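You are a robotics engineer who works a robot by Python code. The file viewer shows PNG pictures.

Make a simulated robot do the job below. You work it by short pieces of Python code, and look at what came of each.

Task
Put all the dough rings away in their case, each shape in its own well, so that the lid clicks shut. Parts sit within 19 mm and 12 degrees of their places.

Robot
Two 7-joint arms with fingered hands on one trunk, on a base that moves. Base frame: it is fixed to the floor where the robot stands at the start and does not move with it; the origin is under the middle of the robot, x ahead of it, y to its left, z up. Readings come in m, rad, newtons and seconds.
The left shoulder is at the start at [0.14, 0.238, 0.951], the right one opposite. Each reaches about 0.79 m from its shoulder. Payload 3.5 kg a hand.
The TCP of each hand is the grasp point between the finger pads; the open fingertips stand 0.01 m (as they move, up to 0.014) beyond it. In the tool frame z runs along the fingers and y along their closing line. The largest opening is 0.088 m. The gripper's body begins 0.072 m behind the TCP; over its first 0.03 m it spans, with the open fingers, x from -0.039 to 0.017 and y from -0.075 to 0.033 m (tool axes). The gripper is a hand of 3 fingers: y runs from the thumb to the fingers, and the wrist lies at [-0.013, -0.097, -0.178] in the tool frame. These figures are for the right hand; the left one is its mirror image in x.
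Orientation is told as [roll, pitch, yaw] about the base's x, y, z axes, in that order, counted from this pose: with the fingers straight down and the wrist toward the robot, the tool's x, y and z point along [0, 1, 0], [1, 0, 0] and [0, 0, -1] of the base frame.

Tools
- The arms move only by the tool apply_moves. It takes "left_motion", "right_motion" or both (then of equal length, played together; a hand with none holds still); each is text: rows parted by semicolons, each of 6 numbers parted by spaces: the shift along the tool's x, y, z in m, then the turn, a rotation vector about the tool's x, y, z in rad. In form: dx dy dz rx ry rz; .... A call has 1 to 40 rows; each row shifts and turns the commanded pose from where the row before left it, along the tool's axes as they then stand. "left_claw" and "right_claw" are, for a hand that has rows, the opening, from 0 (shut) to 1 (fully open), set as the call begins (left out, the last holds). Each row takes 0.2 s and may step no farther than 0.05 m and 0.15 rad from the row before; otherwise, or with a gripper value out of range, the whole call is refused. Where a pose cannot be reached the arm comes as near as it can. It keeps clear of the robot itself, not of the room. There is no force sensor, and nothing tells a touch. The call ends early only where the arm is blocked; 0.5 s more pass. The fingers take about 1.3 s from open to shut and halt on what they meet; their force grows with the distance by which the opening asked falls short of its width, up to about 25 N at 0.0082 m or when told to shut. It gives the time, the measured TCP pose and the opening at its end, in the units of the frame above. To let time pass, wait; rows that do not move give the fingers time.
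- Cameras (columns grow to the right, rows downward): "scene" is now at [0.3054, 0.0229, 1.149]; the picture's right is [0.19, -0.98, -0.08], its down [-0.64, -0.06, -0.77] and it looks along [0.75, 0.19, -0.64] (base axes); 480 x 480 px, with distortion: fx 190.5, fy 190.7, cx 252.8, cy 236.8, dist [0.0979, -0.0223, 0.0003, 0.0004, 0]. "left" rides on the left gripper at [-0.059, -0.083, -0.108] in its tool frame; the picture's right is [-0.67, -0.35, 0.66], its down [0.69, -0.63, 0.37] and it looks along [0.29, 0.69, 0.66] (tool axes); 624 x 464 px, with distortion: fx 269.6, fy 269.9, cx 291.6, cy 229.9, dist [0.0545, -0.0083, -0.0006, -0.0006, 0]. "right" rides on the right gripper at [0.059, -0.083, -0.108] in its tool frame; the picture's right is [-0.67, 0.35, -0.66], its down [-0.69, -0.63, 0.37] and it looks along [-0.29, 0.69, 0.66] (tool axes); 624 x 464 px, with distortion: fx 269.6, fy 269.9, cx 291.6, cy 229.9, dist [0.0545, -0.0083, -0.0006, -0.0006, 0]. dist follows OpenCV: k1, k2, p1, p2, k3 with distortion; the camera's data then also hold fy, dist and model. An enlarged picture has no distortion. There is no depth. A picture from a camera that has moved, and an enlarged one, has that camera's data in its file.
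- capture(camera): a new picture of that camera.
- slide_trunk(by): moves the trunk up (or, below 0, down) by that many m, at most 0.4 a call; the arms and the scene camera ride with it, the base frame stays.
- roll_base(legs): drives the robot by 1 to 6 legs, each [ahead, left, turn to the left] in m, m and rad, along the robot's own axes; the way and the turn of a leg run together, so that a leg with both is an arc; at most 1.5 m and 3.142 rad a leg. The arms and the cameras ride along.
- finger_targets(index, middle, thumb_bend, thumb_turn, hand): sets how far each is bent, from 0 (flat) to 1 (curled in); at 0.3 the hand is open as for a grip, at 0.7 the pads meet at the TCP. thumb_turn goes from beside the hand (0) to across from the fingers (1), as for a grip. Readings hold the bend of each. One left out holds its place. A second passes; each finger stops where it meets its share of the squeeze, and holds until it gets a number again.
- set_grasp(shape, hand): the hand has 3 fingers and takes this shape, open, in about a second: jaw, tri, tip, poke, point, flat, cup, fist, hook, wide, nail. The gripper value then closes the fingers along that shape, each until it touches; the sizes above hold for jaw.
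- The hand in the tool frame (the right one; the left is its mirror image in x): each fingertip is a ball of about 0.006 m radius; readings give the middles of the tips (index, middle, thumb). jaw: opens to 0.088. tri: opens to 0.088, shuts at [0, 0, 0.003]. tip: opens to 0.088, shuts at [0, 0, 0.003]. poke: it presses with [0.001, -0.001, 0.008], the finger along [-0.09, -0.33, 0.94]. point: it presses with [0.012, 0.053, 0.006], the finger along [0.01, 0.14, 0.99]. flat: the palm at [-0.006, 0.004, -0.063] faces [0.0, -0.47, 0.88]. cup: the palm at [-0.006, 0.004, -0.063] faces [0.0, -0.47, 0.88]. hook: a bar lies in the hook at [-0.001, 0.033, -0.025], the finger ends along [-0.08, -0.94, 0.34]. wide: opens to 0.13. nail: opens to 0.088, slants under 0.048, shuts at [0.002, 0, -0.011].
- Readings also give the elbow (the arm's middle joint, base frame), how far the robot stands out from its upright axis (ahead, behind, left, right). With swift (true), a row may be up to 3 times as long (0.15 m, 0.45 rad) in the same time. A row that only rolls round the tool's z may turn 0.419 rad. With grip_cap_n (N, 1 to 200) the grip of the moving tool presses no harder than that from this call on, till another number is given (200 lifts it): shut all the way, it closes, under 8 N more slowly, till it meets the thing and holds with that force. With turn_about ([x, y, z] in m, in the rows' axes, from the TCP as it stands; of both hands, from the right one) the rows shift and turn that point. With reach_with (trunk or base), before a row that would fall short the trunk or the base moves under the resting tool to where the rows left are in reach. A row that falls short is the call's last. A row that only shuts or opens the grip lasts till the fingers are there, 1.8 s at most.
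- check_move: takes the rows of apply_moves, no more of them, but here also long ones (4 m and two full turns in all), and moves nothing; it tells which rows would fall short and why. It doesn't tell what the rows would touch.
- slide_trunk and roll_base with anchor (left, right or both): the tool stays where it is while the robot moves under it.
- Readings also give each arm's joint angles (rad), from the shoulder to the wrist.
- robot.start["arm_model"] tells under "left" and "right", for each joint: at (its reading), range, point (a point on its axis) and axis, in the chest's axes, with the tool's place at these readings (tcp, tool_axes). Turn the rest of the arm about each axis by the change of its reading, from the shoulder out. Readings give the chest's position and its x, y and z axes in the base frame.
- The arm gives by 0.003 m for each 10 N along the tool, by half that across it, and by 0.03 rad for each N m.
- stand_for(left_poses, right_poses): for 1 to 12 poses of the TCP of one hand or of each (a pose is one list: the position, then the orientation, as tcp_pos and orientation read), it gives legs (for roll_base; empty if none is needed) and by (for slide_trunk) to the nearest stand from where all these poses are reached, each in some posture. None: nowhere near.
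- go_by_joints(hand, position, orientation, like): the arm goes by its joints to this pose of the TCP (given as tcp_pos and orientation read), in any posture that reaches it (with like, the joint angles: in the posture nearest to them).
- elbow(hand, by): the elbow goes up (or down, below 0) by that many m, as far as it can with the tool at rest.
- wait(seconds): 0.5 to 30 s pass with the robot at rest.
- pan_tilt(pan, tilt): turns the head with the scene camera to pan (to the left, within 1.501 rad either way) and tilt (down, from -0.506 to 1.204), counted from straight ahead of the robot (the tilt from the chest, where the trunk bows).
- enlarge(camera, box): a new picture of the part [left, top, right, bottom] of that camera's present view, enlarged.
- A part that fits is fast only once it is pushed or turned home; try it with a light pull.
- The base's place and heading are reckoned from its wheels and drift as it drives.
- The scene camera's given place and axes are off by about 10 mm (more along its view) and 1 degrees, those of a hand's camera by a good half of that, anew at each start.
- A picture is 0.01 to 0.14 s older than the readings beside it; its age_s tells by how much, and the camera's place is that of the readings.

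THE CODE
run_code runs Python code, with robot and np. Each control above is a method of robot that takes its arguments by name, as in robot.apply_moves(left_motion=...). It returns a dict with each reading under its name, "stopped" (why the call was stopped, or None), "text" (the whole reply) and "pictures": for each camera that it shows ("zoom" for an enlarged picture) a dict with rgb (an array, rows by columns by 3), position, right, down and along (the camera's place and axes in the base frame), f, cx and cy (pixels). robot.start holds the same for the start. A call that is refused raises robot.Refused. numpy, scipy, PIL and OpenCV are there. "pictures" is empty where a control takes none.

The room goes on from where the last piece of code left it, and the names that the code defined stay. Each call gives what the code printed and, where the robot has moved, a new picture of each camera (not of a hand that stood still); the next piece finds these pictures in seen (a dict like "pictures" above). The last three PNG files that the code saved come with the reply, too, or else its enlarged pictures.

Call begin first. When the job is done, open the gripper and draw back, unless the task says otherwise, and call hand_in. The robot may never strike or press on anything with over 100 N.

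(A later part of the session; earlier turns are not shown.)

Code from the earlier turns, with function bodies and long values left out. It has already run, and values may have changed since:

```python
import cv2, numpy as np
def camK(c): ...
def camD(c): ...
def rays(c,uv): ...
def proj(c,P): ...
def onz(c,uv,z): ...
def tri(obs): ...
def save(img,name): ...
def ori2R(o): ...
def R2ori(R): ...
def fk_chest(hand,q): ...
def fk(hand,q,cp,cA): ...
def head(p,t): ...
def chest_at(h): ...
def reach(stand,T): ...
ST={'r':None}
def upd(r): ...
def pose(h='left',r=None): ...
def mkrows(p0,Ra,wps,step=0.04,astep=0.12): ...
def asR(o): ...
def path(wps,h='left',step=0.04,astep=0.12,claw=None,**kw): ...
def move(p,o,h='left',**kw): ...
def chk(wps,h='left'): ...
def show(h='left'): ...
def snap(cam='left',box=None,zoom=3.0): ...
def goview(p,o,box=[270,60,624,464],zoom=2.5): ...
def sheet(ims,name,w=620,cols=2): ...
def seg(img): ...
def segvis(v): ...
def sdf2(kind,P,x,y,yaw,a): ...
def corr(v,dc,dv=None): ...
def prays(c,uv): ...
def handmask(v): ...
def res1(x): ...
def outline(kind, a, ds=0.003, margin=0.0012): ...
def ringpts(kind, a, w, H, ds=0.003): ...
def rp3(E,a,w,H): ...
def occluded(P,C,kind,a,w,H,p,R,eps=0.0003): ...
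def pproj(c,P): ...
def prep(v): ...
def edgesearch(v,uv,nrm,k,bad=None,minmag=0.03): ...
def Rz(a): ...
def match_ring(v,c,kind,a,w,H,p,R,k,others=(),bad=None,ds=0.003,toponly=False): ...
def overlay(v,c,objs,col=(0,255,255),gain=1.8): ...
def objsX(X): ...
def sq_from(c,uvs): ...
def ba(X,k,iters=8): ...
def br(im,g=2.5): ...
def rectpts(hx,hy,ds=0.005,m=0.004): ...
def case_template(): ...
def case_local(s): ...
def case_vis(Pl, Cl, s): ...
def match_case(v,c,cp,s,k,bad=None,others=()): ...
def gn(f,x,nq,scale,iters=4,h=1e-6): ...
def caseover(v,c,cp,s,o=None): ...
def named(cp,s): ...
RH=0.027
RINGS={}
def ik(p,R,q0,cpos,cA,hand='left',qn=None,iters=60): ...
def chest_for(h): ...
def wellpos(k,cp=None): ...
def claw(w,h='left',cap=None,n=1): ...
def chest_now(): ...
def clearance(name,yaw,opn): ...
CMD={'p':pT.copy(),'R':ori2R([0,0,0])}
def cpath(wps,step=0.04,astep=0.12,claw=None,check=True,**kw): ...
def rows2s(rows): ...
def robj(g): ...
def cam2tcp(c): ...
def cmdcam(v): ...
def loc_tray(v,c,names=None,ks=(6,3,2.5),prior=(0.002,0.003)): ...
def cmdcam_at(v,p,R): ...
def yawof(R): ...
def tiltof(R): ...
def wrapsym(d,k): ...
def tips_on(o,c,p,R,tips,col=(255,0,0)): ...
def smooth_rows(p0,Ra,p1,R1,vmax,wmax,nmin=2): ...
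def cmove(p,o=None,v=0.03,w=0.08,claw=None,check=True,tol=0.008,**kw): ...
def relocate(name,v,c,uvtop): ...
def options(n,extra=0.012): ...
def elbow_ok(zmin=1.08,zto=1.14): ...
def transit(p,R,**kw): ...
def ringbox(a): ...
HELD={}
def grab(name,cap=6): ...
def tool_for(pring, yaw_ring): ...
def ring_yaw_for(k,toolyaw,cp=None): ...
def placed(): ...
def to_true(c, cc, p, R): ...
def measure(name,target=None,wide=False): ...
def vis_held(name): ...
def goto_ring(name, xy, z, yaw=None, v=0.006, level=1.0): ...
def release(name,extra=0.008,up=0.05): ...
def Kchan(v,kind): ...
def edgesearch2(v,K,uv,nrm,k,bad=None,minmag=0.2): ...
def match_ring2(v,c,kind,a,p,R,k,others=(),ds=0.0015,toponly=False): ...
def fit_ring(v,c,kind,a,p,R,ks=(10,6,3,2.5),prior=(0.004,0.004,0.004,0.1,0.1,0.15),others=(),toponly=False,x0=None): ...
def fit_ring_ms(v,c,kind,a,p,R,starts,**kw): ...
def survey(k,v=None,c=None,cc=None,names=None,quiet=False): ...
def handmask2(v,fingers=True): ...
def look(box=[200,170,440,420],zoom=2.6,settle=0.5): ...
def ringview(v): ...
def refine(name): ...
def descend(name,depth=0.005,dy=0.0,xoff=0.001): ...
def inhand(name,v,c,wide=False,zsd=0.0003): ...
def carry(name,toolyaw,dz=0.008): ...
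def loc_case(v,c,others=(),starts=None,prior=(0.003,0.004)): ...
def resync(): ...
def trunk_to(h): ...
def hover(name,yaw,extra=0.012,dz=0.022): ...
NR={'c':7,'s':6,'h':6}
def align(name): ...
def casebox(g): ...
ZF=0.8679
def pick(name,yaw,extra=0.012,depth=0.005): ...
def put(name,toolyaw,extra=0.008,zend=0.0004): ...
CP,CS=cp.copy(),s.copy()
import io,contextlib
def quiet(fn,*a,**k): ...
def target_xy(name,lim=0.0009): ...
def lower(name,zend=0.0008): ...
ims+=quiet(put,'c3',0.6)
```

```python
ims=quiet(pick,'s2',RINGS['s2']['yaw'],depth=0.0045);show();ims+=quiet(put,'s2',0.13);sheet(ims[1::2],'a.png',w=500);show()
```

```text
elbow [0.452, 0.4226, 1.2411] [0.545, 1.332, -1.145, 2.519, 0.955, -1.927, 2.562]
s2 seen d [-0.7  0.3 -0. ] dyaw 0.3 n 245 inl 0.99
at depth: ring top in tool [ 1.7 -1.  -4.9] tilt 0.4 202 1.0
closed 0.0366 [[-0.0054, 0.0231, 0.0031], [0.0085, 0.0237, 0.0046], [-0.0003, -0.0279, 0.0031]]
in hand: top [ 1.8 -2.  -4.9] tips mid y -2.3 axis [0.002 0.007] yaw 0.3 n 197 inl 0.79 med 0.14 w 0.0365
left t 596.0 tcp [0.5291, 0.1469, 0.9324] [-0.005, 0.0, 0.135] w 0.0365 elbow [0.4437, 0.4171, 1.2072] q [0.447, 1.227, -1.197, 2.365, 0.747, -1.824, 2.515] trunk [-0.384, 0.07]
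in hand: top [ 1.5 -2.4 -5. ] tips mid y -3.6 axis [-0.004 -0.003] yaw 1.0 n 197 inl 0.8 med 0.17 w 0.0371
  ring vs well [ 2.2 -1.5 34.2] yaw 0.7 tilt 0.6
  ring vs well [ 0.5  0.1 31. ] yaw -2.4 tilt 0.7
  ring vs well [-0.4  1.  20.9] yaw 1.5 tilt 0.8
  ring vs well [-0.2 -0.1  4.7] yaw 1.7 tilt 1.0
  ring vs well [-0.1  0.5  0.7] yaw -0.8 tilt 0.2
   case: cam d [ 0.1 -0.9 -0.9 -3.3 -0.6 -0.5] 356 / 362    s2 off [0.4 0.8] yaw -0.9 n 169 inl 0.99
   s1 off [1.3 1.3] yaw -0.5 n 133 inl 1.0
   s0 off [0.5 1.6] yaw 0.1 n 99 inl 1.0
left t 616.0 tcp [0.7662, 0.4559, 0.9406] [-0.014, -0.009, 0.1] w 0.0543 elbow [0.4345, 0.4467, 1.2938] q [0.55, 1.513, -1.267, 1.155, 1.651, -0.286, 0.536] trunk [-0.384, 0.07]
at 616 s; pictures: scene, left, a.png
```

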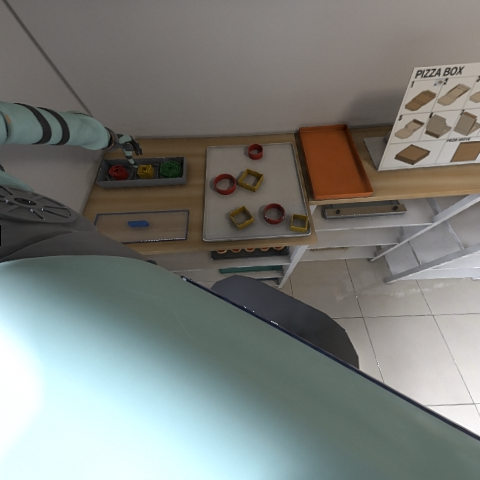

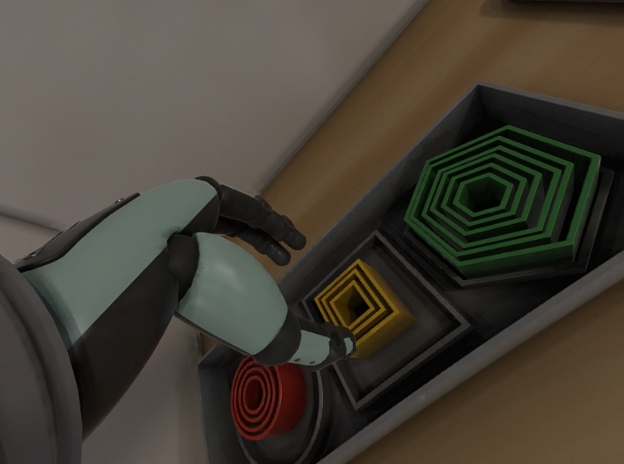

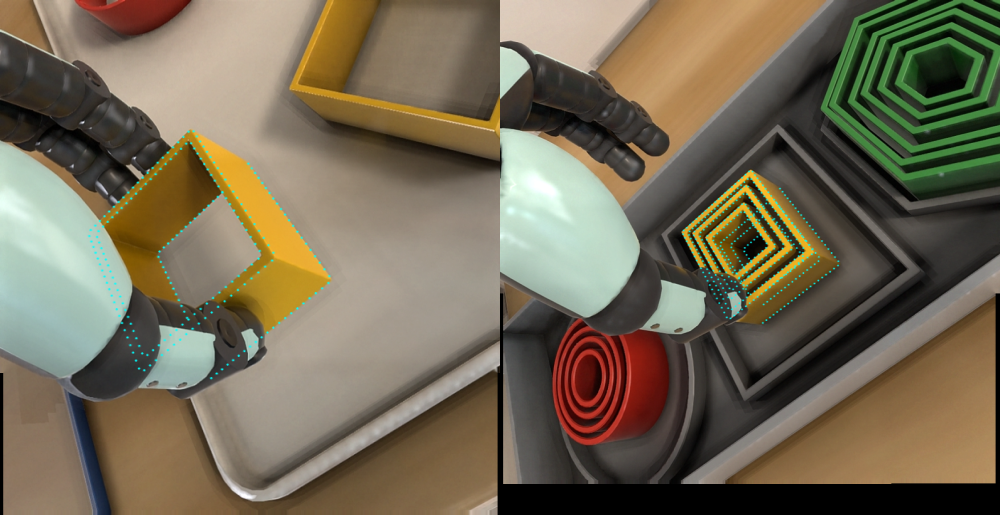

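```python
transit([0.70,0.25],ori2R([0,0,0.0]));trunk_to(0.24)
ims=quiet(pick,'s3',RINGS['s3']['yaw']-np.pi/2,depth=0.0045);show()
def jig(name,n=4):
    for i in range(n):
        cmove(CMD['p']+[0,0,0.012 if i%2==0 else -0.012],v=0.004);v,c=look([240,200,480,378],2.6);inhand(name,v,c);print('     ',ST['r']['left_bend'])
jig('s3',6)
save(ims[1],'a.png')
```

```text
trunk [-0.304, 0.15] [0.124, 0.0043, 1.2294] tool moved [ 0.0006 -0.0005 -0.0006] [0.472, 0.263, 0.603, 0.537]
elbow [0.5613, 0.1558, 1.1756] [1.309, 0.602, -1.283, 1.998, 1.494, -2.192, 2.608]
s3 seen d [-0.  -1.6  1.2] dyaw -0.1 n 314 inl 0.85
at depth: ring top in tool [ 0.9 -0.1 -4.2] tilt 0.1 262 0.84
closed 0.0517 [[-0.0051, 0.0289, 0.003], [0.0088, 0.0289, 0.0037], [-0.0008, -0.0336, 0.0037]]
in hand: top [ 1.2 -2.3 -4.5] tips mid y -2.7 axis [ 0.009 -0.01 ] yaw 1.3 n 263 inl 0.76 med 0.15 w 0.0486
left t 637.7 tcp [0.5551, -0.1411, 0.9343] [0.005, 0.001, -0.159] w 0.0486 elbow [0.555, 0.1575, 1.1355] q [1.194, 0.553, -1.33, 1.925, 1.292, -2.093, 2.531] trunk [-0.304, 0.15]
in hand: top [ 1.2 -2.3 -4.5] tips mid y -2.7 axis [ 0.009 -0.01 ] yaw 1.3 n 263 inl 0.74 med 0.17 w 0.0486
      [0.5, 0.5, 0.46, 0.99]
in hand: top [ 1.2 -2.3 -4.5] tips mid y -2.7 axis [ 0.009 -0.01 ] yaw 1.3 n 263 inl 0.67 med 0.16 w 0.0486
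      [0.5, 0.5, 0.46, 0.99]
in hand: top [ 1.2 -2.3 -4.5] tips mid y -2.7 axis [ 0.009 -0.009] yaw 1.3 n 263 inl 0.75 med 0.18 w 0.0486
      [0.5, 0.5, 0.46, 0.99]
in hand: top [ 1.2 -2.3 -4.5] tips mid y -2.7 axis [ 0.009 -0.01 ] yaw 1.3 n 263 inl 0.76 med 0.17 w 0.0486
      [0.5, 0.5, 0.46, 0.99]
in hand: top [ 1.2 -2.3 -4.5] tips mid y -2.7 axis [ 0.009 -0.009] yaw 1.3 n 263 inl 0.74 med 0.16 w 0.0486
      [0.5, 0.5, 0.46, 0.99]
in hand: top [ 1.2 -2.3 -4.5] tips mid y -2.7 axis [ 0.009 -0.009] yaw 1.3 n 263 inl 0.74 med 0.17 w 0.0486
      [0.5, 0.5, 0.46, 0.99]
at 649 s; pictures: scene, right, left, a.png
```

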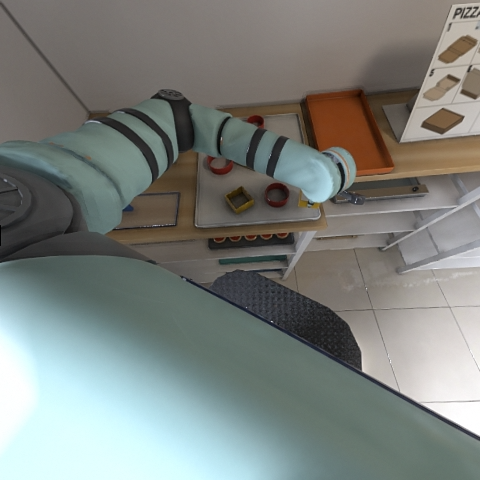

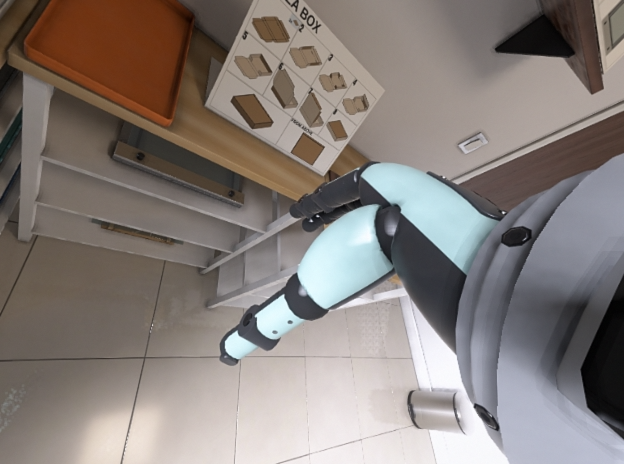

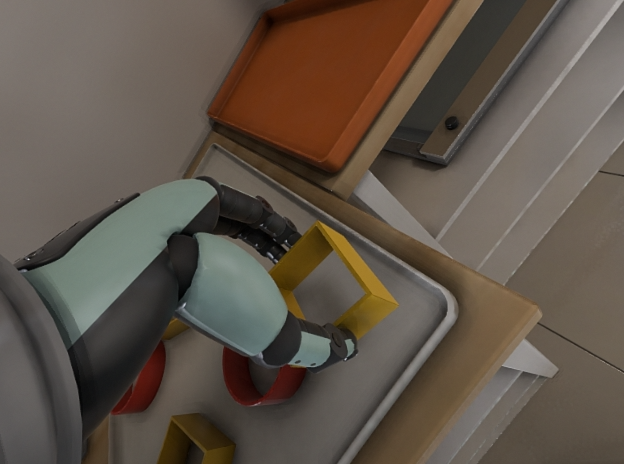

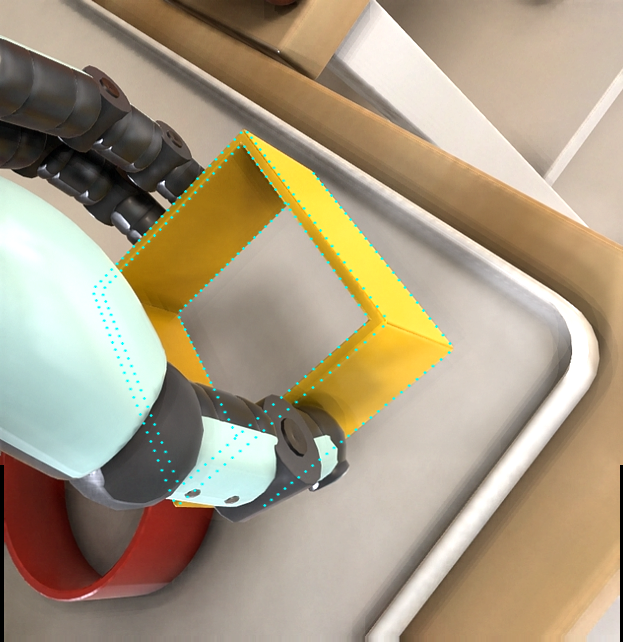

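```python
def align(name):
    xy=target_xy(name);g=RINGS[name];k=g['k'];base=CP[2]+(np.pi/6 if k=='h' else 0)
    for it in range(6):
        cur=HELD['true'][0][:2]
        goto_ring(name,cur+0.75*(xy-cur),ZF+RH+(0.004 if it%2==0 else 0.0055),v=0.004);measure(name)
        e=np.linalg.norm(HELD['true'][0][:2]-xy);ye=abs(wrapsym(yawof(HELD['true'][1])-base,k))*g['a']
        if e<0.001 and e+ye<0.0014: break
    else: raise RuntimeError('not aligned')
ims=quiet(put,'s3',0.13);sheet(ims,'a.png',w=500);show()
```

```text
in hand: top [ 1.3 -2.8 -4.5] tips mid y -3.1 axis [-0.039 -0.001] yaw 1.1 n 261 inl 0.75 med 0.21 w 0.0475
  ring vs well [-1.1  1.2 33.5] yaw -0.3 tilt 2.6
  ring vs well [ 1.2  0.5 32.1] yaw 0.0 tilt 0.1
  ring vs well [ 0.1 -0.9 31.8] yaw -0.4 tilt 0.2
  ring vs well [ 0.8 -0.1 19.5] yaw 1.1 tilt 0.4
  ring vs well [-1.   0.2  7.1] yaw 0.1 tilt 0.2
  ring vs well [-0.5 -0.9  0.4] yaw 0.0 tilt 0.1
   case: cam d [ 0.6 -1.1 -1.1 -0.6  2.5  3. ] 314 / 335    s3 off [-0.4 -0.6] yaw -0.3 n 211 inl 1.0
   s2 off [0.4 0.8] yaw -1.0 n 169 inl 1.0
   s1 off [1.2 1.4] yaw -0.6 n 138 inl 1.0
   s0 off [0.4 1.6] yaw 0.0 n 104 inl 1.0
left t 672.6 tcp [0.7662, 0.457, 0.9418] [-0.036, 0.001, 0.099] w 0.0627 elbow [0.4222, 0.4585, 1.2728] q [0.506, 1.749, -1.1, 1.356, 1.824, -0.405, 0.494] trunk [-0.304, 0.15]
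at 673 s; pictures: scene, left, a.png
```

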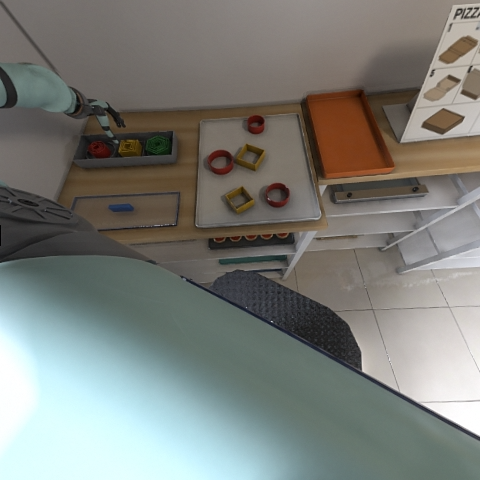

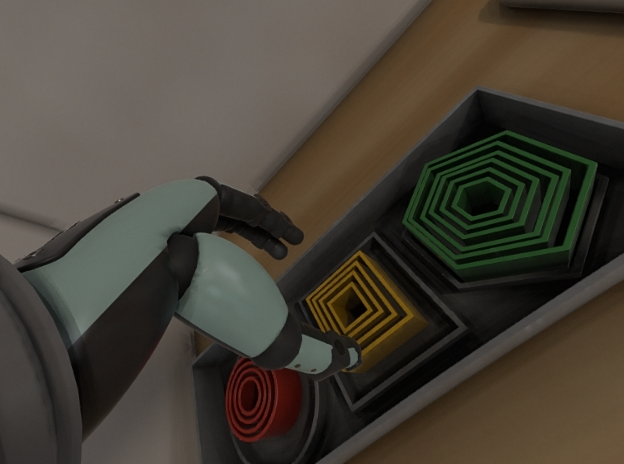

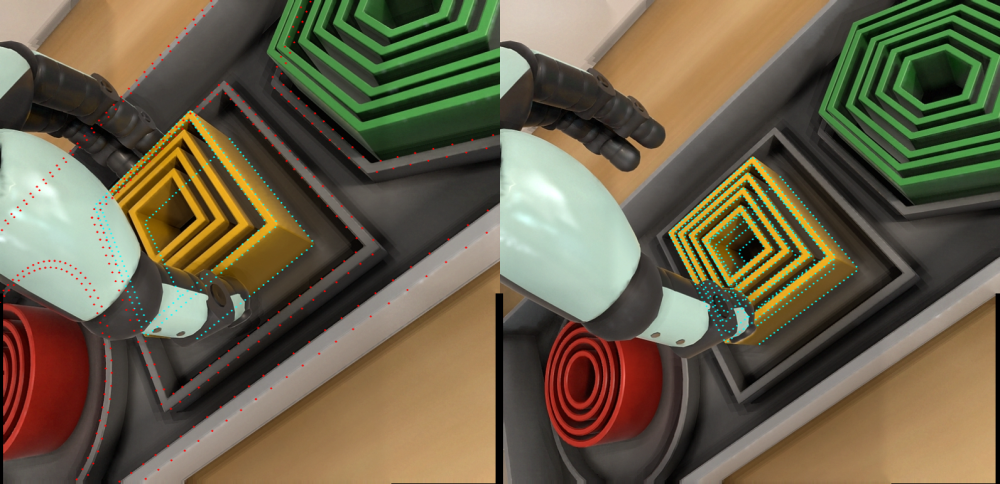

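```python
ims=quiet(pick,'s4',RINGS['s4']['yaw']-np.pi/2,depth=0.0045);show();ims+=quiet(put,'s4',0.13,extra=0.007);sheet(ims[1:],'a.png',w=620);show()
```

```text
elbow [0.473, 0.4238, 1.2378] [0.789, 1.543, -0.983, 2.4, 1.183, -0.956, 1.033]
s4 seen d [ 1.2 -1.6 -0.1] dyaw 0.2 n 341 inl 0.77
at depth: ring top in tool [-0.5 -0.1 -4. ] tilt 0.5 321 0.7
closed 0.0599 [[-0.0048, 0.0365, 0.0027], [0.0093, 0.036, 0.0031], [0.0, -0.0369, 0.0028]]
in hand: top [-0.7  0.7 -4.3] tips mid y -0.3 axis [-0.001 -0.001] yaw 0.8 n 322 inl 0.7 med 0.1 w 0.0586
left t 689.3 tcp [0.572, 0.0629, 0.9328] [0.0, -0.001, -0.932] w 0.0586 elbow [0.4754, 0.4178, 1.1945] q [0.668, 1.419, -1.016, 2.318, 0.984, -0.929, 1.047] trunk [-0.304, 0.15]
in hand: top [-0.4  0.5 -4.1] tips mid y -0.2 axis [ 0.032 -0.001] yaw 1.6 n 321 inl 0.75 med 0.14 w 0.0587
  ring vs well [ 1.8 -0.7 32.9] yaw 0.8 tilt 1.9
  ring vs well [ 0.1 -0.  32.4] yaw -0.8 tilt 0.3
  ring vs well [ 0.3 -0.2 18.7] yaw 0.2 tilt 0.3
  ring vs well [-0.  -0.1  6.4] yaw -0.3 tilt 0.2
  ring vs well [-0.2  0.7  1.6] yaw 0.2 tilt 0.2
   case: cam d [ 1.4  0.6 -1.1  1.3  3.2 -1.2] 312 / 327    s4 off [0.1 1.4] yaw 0.1 n 263 inl 1.0
   s3 off [-0.4 -0.5] yaw -0.2 n 238 inl 1.0
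   s2 off [0.4 0.8] yaw -1.0 n 208 inl 1.0
   s1 off [1.2 1.4] yaw -0.6 n 156 inl 1.0
   s0 off [0.4 1.6] yaw -0.0 n 104 inl 1.0
left t 709.6 tcp [0.7631, 0.4587, 0.9422] [0.035, -0.001, 0.118] w 0.0697 elbow [0.4209, 0.458, 1.274] q [0.555, 1.772, -1.147, 1.415, 1.567, -0.443, 0.75] trunk [-0.304, 0.15]
at 710 s; pictures: scene, left, a.png
```

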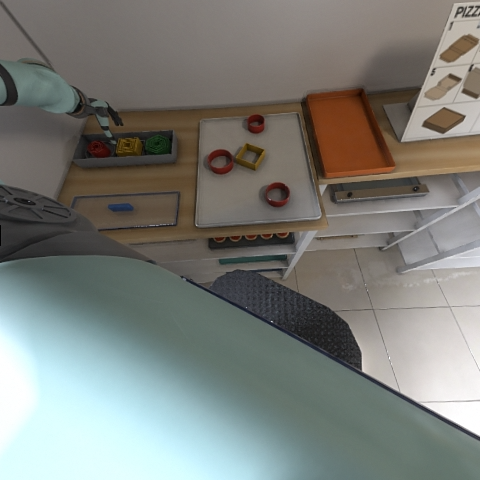

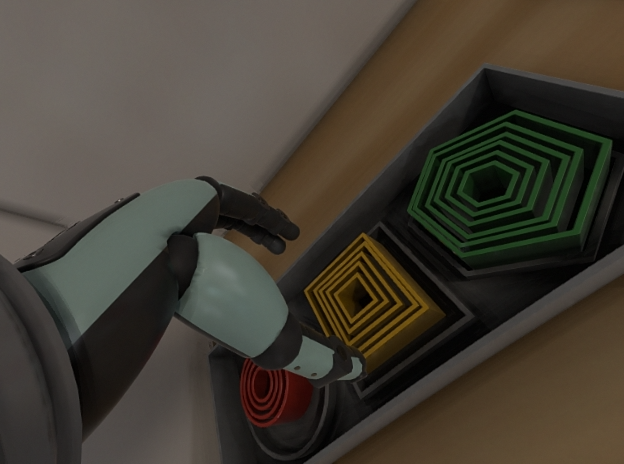

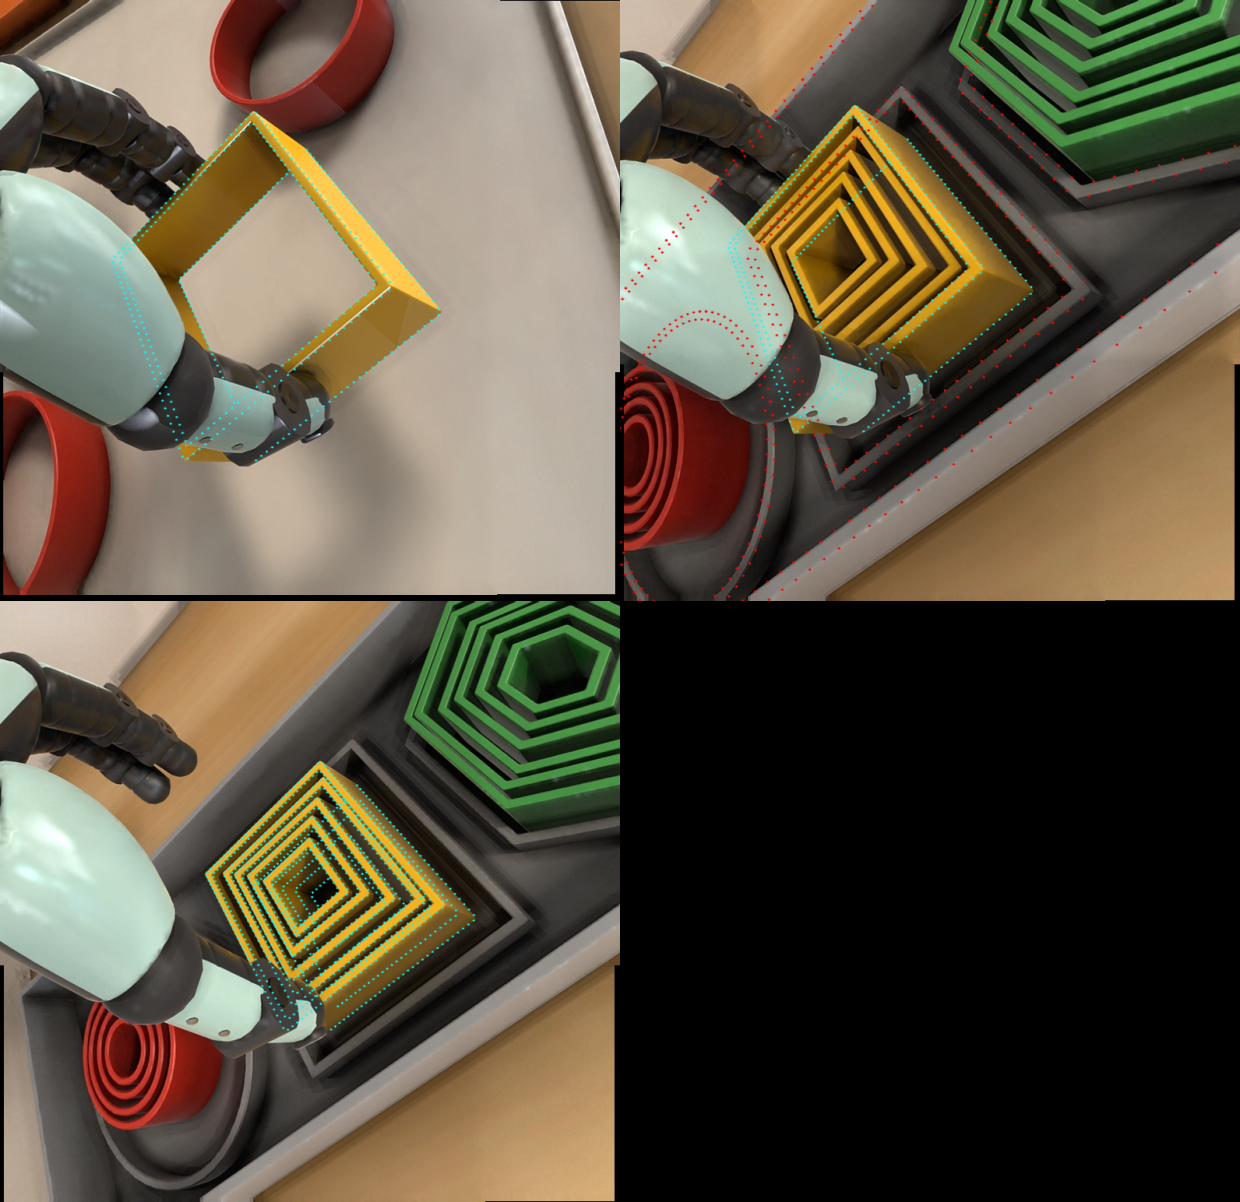

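```python
ims=quiet(pick,'s5',RINGS['s5']['yaw']-np.pi/2,depth=0.004);show();ims+=quiet(put,'s5',0.13,extra=0.005);sheet(ims[2:],'a.png',w=620);show()
```

```text
elbow [0.5369, 0.3433, 1.1991] [1.035, 1.19, -1.038, 1.806, 1.255, -1.258, 1.33]
s5 seen d [2.1 3.1 0.4] dyaw -1.5 n 401 inl 0.92
at depth: ring top in tool [ 1.8  0.6 -4.2] tilt 0.1 373 0.93
closed 0.0701 [[-0.0054, 0.0416, 0.0029], [0.009, 0.0415, 0.003], [0.0008, -0.04, 0.0027]]
in hand: top [ 1.9  0.9 -4.1] tips mid y 0.9 axis [-0.001 -0.002] yaw -0.5 n 378 inl 0.85 med 0.1 w 0.0705
left t 728.1 tcp [0.7455, 0.0376, 0.9318] [0.002, 0.001, -0.43] w 0.0705 elbow [0.5296, 0.3383, 1.1686] q [0.946, 1.131, -1.07, 1.733, 1.117, -1.129, 1.281] trunk [-0.304, 0.15]
in hand: top [ 2.   0.4 -4.1] tips mid y 0.0 axis [0.032 0.007] yaw -0.4 n 377 inl 0.76 med 0.18 w 0.0694
  ring vs well [ 0.8 -1.  33.5] yaw -0.1 tilt 1.9
  ring vs well [ 0.3  0.5 31.2] yaw 0.4 tilt 0.3
  ring vs well [-0.4 -0.6 20.3] yaw -0.0 tilt 0.1
  ring vs well [-0.6 -0.8 13.5] yaw 0.6 tilt 1.0
  ring vs well [0.1 1.6 6. ] yaw -0.4 tilt 0.3
  ring vs well [-1.1 -0.3  0.7] yaw 0.0 tilt 0.3
   case: cam d [ 0.6 -1.7 -1.8 -1.1  0.   1.9] 299 / 325    s5 off [-1.9 -0.1] yaw 0.1 n 301 inl 0.96
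   s4 off [-0.1  1.4] yaw 0.1 n 254 inl 0.98
   s3 off [-0.5 -0.5] yaw -0.2 n 233 inl 0.99
   s2 off [0.3 0.9] yaw -0.9 n 205 inl 0.95
   s1 off [1.1 1.4] yaw -0.6 n 156 inl 1.0
   s0 off [0.3 1.6] yaw -0.0 n 104 inl 1.0
left t 749.6 tcp [0.7657, 0.4555, 0.9411] [0.029, -0.005, 0.136] w 0.0795 elbow [0.4232, 0.4562, 1.274] q [0.565, 1.77, -1.152, 1.426, 1.525, -0.449, 0.815] trunk [-0.304, 0.15]
at 750 s; pictures: scene, left, a.png
```

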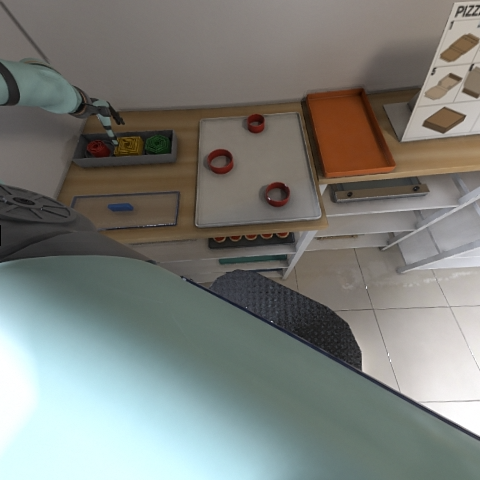

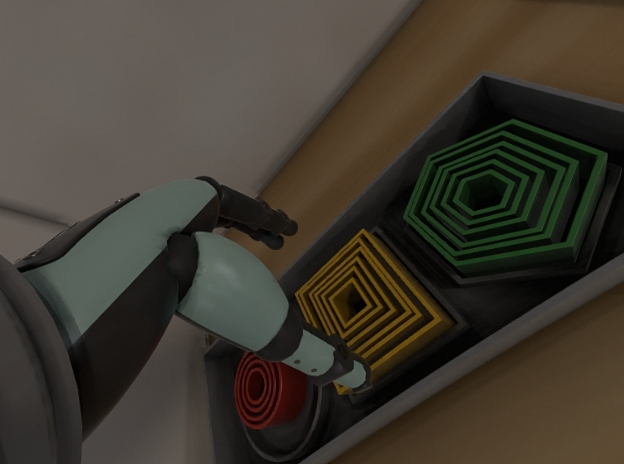

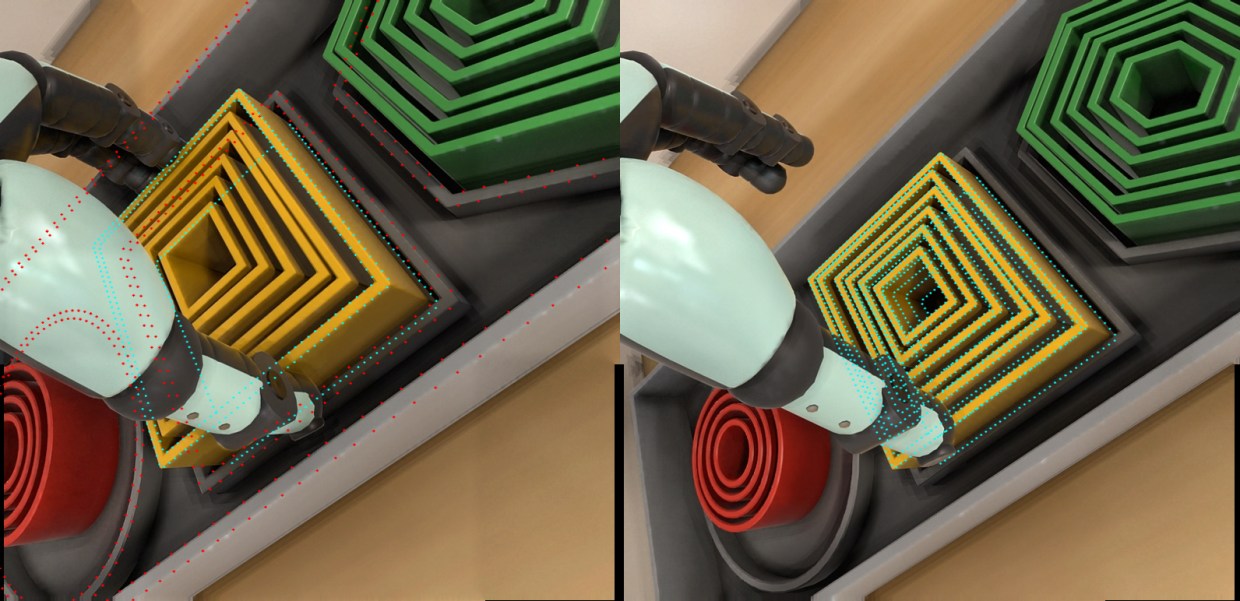

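```python
transit([0.74,0.2],ori2R([0,0,0.0]));trunk_to(0.17)
ims=quiet(pick,'c4',-0.2,depth=0.0045);show();ims+=quiet(put,'c4',0.8,extra=0.008);sheet(ims[1::2],'a.png',w=560);show()
```

```text
trunk [-0.234, 0.22] [0.1444, -0.0044, 1.1583] tool moved [ 0.0001 -0.0007 -0.0019] [0.533, 0.263, 0.6, 0.525]
elbow [0.5912, 0.2436, 1.1446] [1.344, 0.948, -0.932, 1.091, 1.415, -1.374, 1.045]
c4 seen d [ 1.8  1.9 -0.6] dyaw 0.0 n 276 inl 0.83
at depth: ring top in tool [-0.3  0.  -3.8] tilt 0.2 245 0.82
closed 0.0598 [[-0.0054, 0.0354, 0.004], [0.0102, 0.0343, 0.0036], [-0.0004, -0.0356, 0.0022]]
in hand: top [-0.4 -0.1 -3.6] tips mid y -0.4 axis [-0.032 -0.004] yaw 0.0 n 231 inl 0.81 med 0.13 w 0.0595
left t 770.7 tcp [0.9045, 0.0268, 0.9337] [0.0, 0.003, -0.197] w 0.0595 elbow [0.5868, 0.2396, 1.1156] q [1.269, 0.913, -0.967, 1.061, 1.332, -1.239, 1.026] trunk [-0.234, 0.22]
in hand: top [ 0.1 -0.6 -3.6] tips mid y -0.8 axis [-0.013  0.002] yaw 0.0 n 230 inl 0.71 med 0.19 w 0.0596
  ring vs well [-0.8 -1.6 35. ] yaw 0.0 tilt 1.3
  ring vs well [ 1.  -0.1 30.8] yaw 0.0 tilt 0.2
  ring vs well [ 0.2 -0.5 20.1] yaw 0.0 tilt 0.3
  ring vs well [0.4 0.3 5.7] yaw 0.0 tilt 1.7
  ring vs well [ 0.2 -0.3  1.4] yaw 0.0 tilt 1.1
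   case: cam d [ 0.8 -0.8  0.2 -0.2  1.7  1.5] 236 / 260    c4 off [0.1 0.4] yaw 0.0 n 209 inl 0.88
   c3 off [0.1 0.6] yaw 0.0 n 194 inl 0.89
   c2 off [-0.3  2. ] yaw 0.0 n 172 inl 0.92
   c1 off [-0.2  1.6] yaw 0.0 n 130 inl 0.9
   c0 off [-0.8  1.8] yaw 0.0 n 88 inl 0.91
left t 792.2 tcp [0.7526, 0.5576, 0.9431] [0.001, -0.006, 0.803] w 0.0724 elbow [0.4198, 0.4514, 1.248] q [0.595, 1.96, -1.141, 1.363, 1.649, -0.771, 1.391] trunk [-0.234, 0.22]
at 792 s; pictures: scene, right, left, a.png
```

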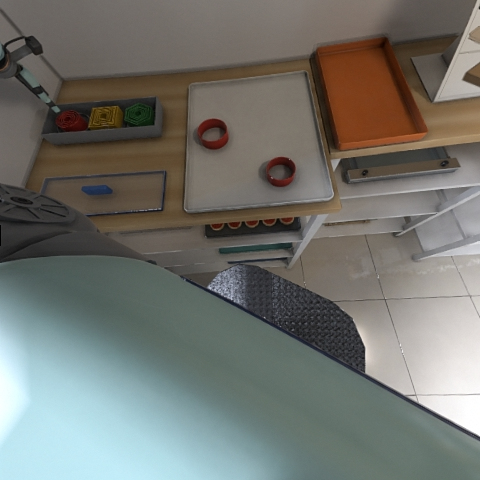

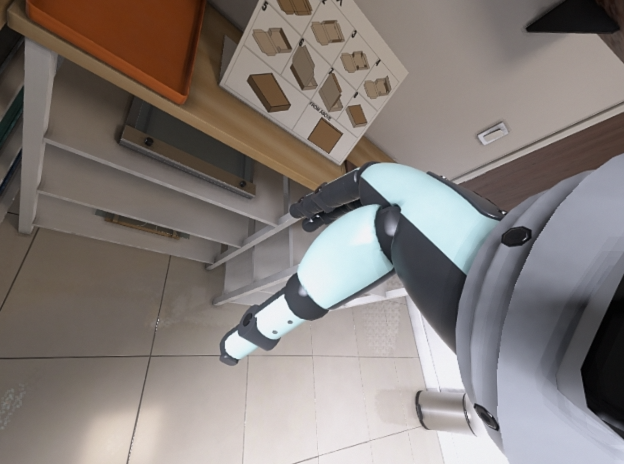

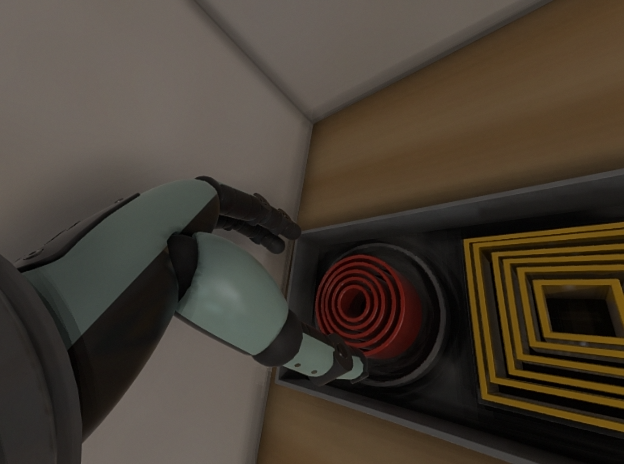

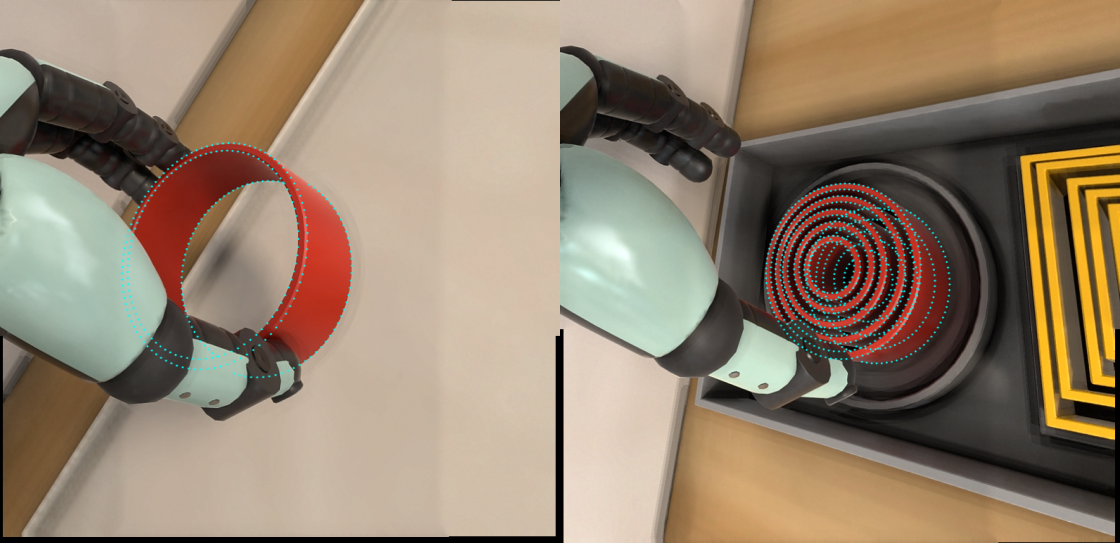

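```python
transit([0.70,0.2],ori2R([0,0,0.0]));trunk_to(0.22)
ims=quiet(pick,'c5',-0.6,depth=0.004);show();ims+=quiet(put,'c5',0.88,extra=0.008);sheet(ims[1::2],'a.png',w=560);show()
```

```text
trunk [-0.284, 0.17] [0.1291, 0.0004, 1.2063] tool moved [0.0004 0.0004 0.0007] [0.496, 0.263, 0.603, 0.537]
elbow [0.5531, 0.2976, 1.1557] [1.086, 1.037, -1.026, 2.253, 1.29, -1.695, 1.754]
c5 seen d [-0.9 -1.9 -0.1] dyaw 0.0 n 334 inl 0.78
at depth: ring top in tool [ 2.  0. -4.] tilt 0.1 273 0.73
closed 0.069 [[-0.0048, 0.0382, 0.0024], [0.0087, 0.0382, 0.0028], [-0.0006, -0.0421, 0.0033]]
in hand: top [ 2.  -1.1 -4.1] tips mid y -2.3 axis [0.012 0.008] yaw 0.0 n 279 inl 0.63 med 0.12 w 0.0682
left t 813.0 tcp [0.5885, -0.0537, 0.9322] [0.004, 0.001, -0.604] w 0.0682 elbow [0.5423, 0.2988, 1.1208] q [0.962, 0.969, -1.089, 2.189, 1.077, -1.599, 1.707] trunk [-0.284, 0.17]
in hand: top [ 1.5 -1.1 -4.1] tips mid y -2.4 axis [0.012 0.025] yaw 0.0 n 280 inl 0.64 med 0.17 w 0.0669
  ring vs well [ 1.6 -0.5 36.4] yaw 0.0 tilt 0.9
  ring vs well [ 0.2  0.3 30.6] yaw 0.0 tilt 0.4
  ring vs well [ 0.1  0.9 19.3] yaw 0.0 tilt 0.3
  ring vs well [ 0.4 -0.8  6.3] yaw 0.0 tilt 0.6
  ring vs well [0.1 0.5 0.9] yaw 0.0 tilt 0.2
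   case: cam d [ 1.5  0.5  0.   0.4 -1.3 -3.4] 203 / 233    c5 off [0.1 0.5] yaw 0.0 n 231 inl 0.84
   c4 off [0.2 0.4] yaw 0.0 n 214 inl 0.83
   c3 off [0.1 0.6] yaw 0.0 n 209 inl 0.88
   c2 off [-0.2  2. ] yaw 0.0 n 172 inl 0.91
   c1 off [-0.2  1.6] yaw 0.0 n 130 inl 0.88
   c0 off [-0.7  1.8] yaw 0.0 n 88 inl 0.89
left t 836.5 tcp [0.7533, 0.5582, 0.9416] [0.0, -0.025, 0.876] w 0.0812 elbow [0.4296, 0.4562, 1.2536] q [0.534, 1.775, -1.107, 1.278, 1.445, -0.836, 1.611] trunk [-0.284, 0.17]
at 836 s; pictures: scene, right, left, a.png
```

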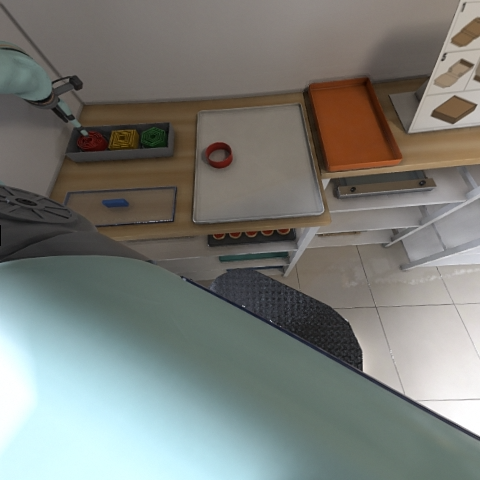

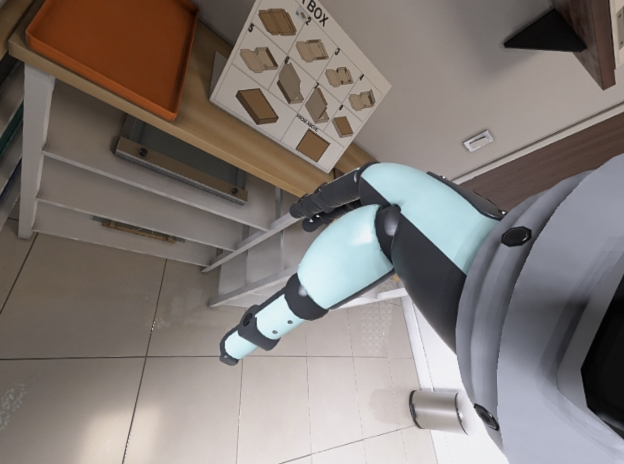

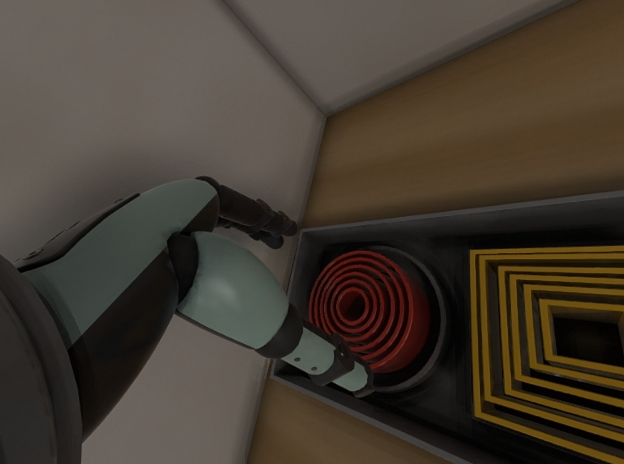

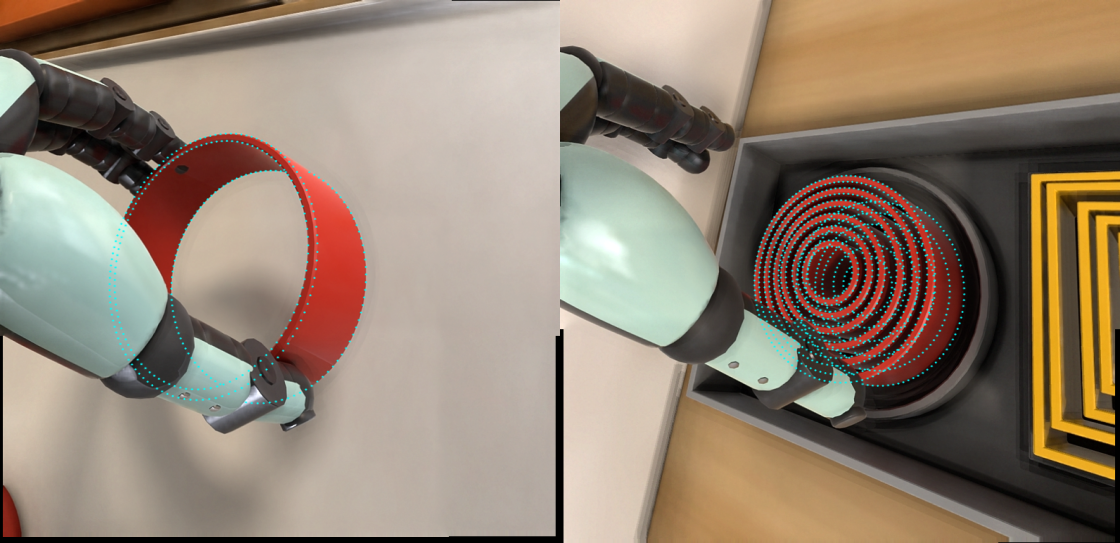

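```python
transit(RINGS['c6']['p'],ori2R([0,0,0.0]))
upd(robot.set_grasp(shape='wide',hand='left'));print(ST['r']['left_width'],ST['r']['left_fingertips'])
def clawv(x,cap=None):
    kw={} if cap is None else {'grip_cap_n':cap}
    upd(robot.apply_moves(left_motion='0 0 0 0 0 0',left_claw=float(x),**kw));upd(robot.wait(seconds=0.5))
for x in (0.75,0.62,0.70,0.75):
    clawv(x);print(x,ST['r']['left_width'],ST['r']['left_fingertips'],ST['r']['left_bend'])
```

```text
0.1279 [[-0.0047, 0.0684, -0.0104], [0.0092, 0.069, -0.0095], [0.0004, -0.0702, -0.0113]]
0.75 0.0966 [[-0.0049, 0.0541, 0.0006], [0.0094, 0.0546, -0.0003], [0.0003, -0.0549, -0.001]] [0.28, 0.27, 0.19, 0.97]
0.62 0.0794 [[-0.0048, 0.0427, 0.0035], [0.0083, 0.0472, 0.0035], [-0.0003, -0.0458, 0.0021]] [0.34, 0.33, 0.35, 0.98]
0.7 0.0822 [[-0.0048, 0.0467, 0.0033], [0.0093, 0.0512, 0.0024], [-0.0002, -0.0518, 0.001]] [0.31, 0.29, 0.35, 0.97]
0.75 0.0956 [[-0.006, 0.0521, 0.0014], [0.0094, 0.055, 0.0011], [0.0, -0.0559, -0.0016]] [0.28, 0.27, 0.15, 0.98]
at 851 s; pictures: scene, left
```

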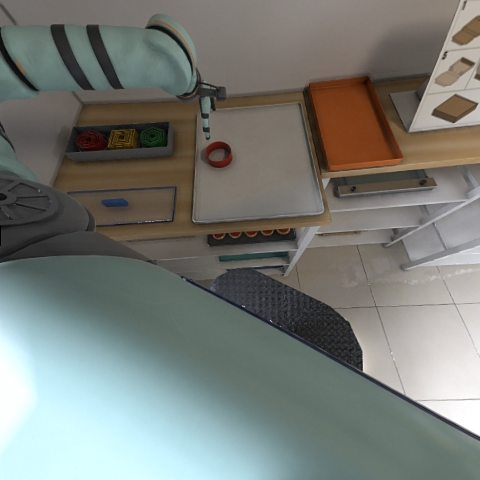

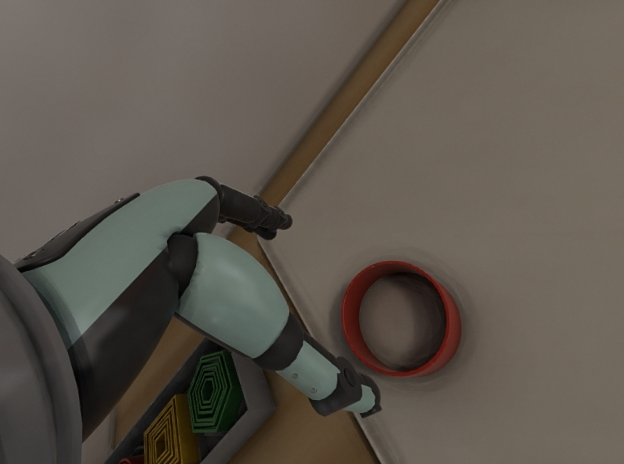

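```python
ims=pick('c6',0.0,depth=0.004);show();sheet(ims,'a.png',w=620)
```

```text
elbow [0.4966, 0.4038, 1.2108] [0.897, 1.47, -0.92, 2.047, 1.302, -1.473, 1.784]
c6 seen d [ 0.4  0.2 -1.1] dyaw 0.0 n 359 inl 0.87
at depth: ring top in tool [ 0.2 -1.  -4.1] tilt 0.1 331 0.79
closed 0.0775 [[-0.0054, 0.0455, 0.0037], [0.0096, 0.0436, 0.0033], [-0.0002, -0.0477, 0.0017]]
in hand: top [-0.4 -1.4 -3.5] tips mid y -3.4 axis [-0.03  -0.001] yaw 0.0 n 335 inl 0.73 med 0.2 w 0.0819
left t 861.3 tcp [0.7215, 0.1408, 0.9322] [0.003, -0.001, 0.005] w 0.0819 elbow [0.4951, 0.3997, 1.1792] q [0.791, 1.386, -0.946, 1.997, 1.126, -1.396, 1.799] trunk [-0.284, 0.17]
at 861 s; pictures: scene, left, a.png
```

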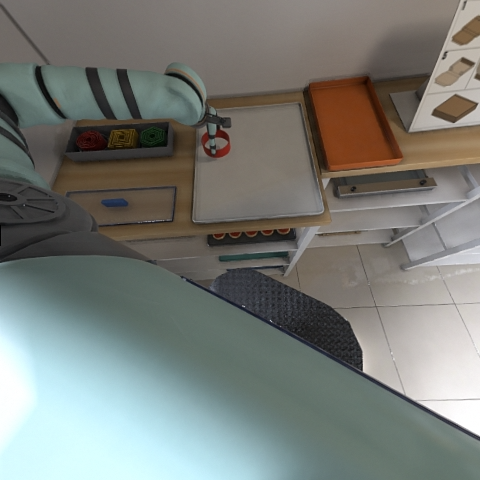

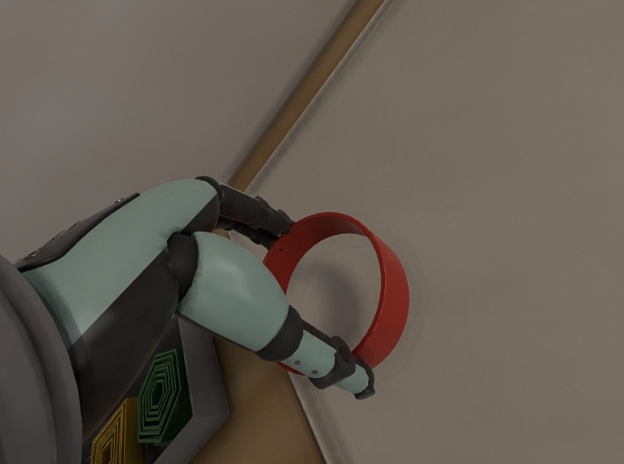

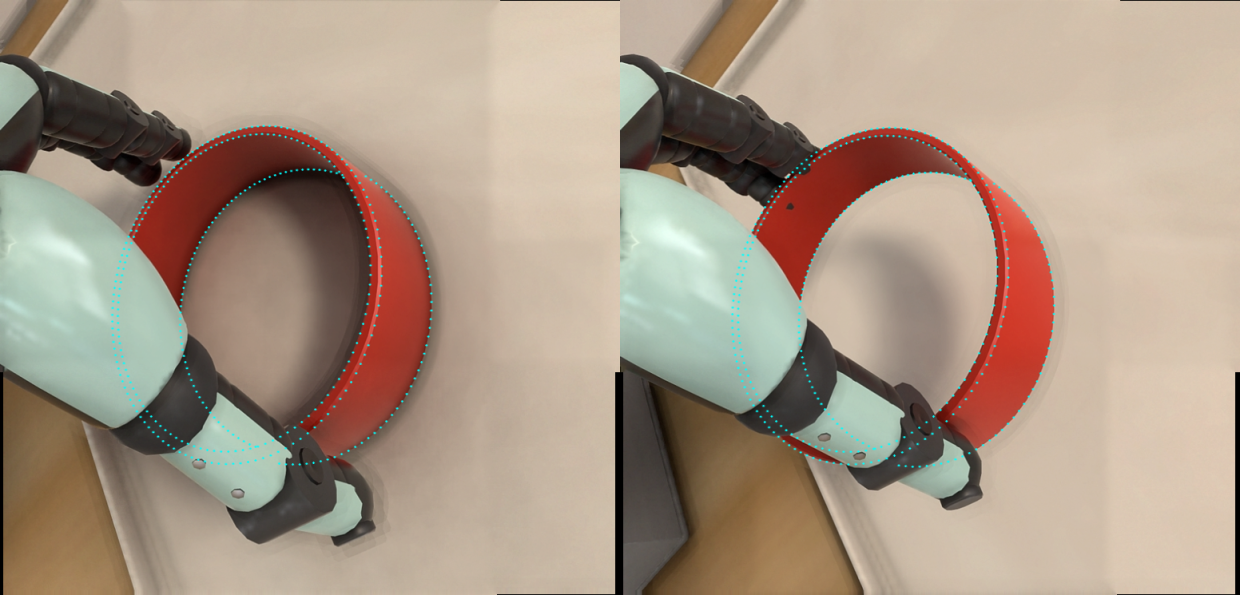

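```python
for i in range(4):
    cmove(CMD['p']+[0,0,-0.012 if i%2==0 else 0.012],v=0.004);v,c=look(ringbox(0.04),2.6);pp,RR,inf=inhand('c6',v,c,zsd=0.001);print('     ',ST['r']['left_bend'],ST['r']['left_fingertips'])
z=robot.enlarge(camera='left',box=[235,190,345,272])['pictures']['zoom'];z2=robot.enlarge(camera='scene',box=[180,100,250,170])['pictures']['zoom']
sheet([br(z['rgb'],2.2),br(z2['rgb'],1.8)],'a.png',w=560)
```

```text
in hand: top [-0.4 -1.8 -3.4] tips mid y -3.4 axis [ 0.019 -0.015] yaw 0.0 n 338 inl 0.74 med 0.13 w 0.0789
      [0.36, 0.38, 0.32, 0.98] [[-0.0054, 0.0428, 0.0037], [0.0091, 0.0415, 0.0021], [-0.0002, -0.049, 0.0024]]
in hand: top [-0.4 -1.9 -3.4] tips mid y -3.4 axis [ 0.02  -0.016] yaw 0.0 n 338 inl 0.73 med 0.13 w 0.0789
      [0.36, 0.38, 0.32, 0.98] [[-0.0054, 0.0428, 0.0037], [0.0091, 0.0415, 0.0021], [-0.0002, -0.049, 0.0024]]
in hand: top [-0.4 -1.9 -3.4] tips mid y -3.4 axis [ 0.022 -0.015] yaw 0.0 n 337 inl 0.76 med 0.13 w 0.0794
      [0.36, 0.38, 0.31, 0.98] [[-0.0054, 0.0428, 0.0037], [0.0091, 0.0415, 0.0021], [-0.0002, -0.049, 0.0024]]
in hand: top [-0.4 -1.9 -3.4] tips mid y -3.4 axis [ 0.022 -0.015] yaw 0.0 n 337 inl 0.74 med 0.13 w 0.0794
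      [0.36, 0.38, 0.31, 0.98] [[-0.0054, 0.0428, 0.0037], [0.0091, 0.0415, 0.0021], [-0.0002, -0.049, 0.0024]]
at 869 s; pictures: scene, a.png
```

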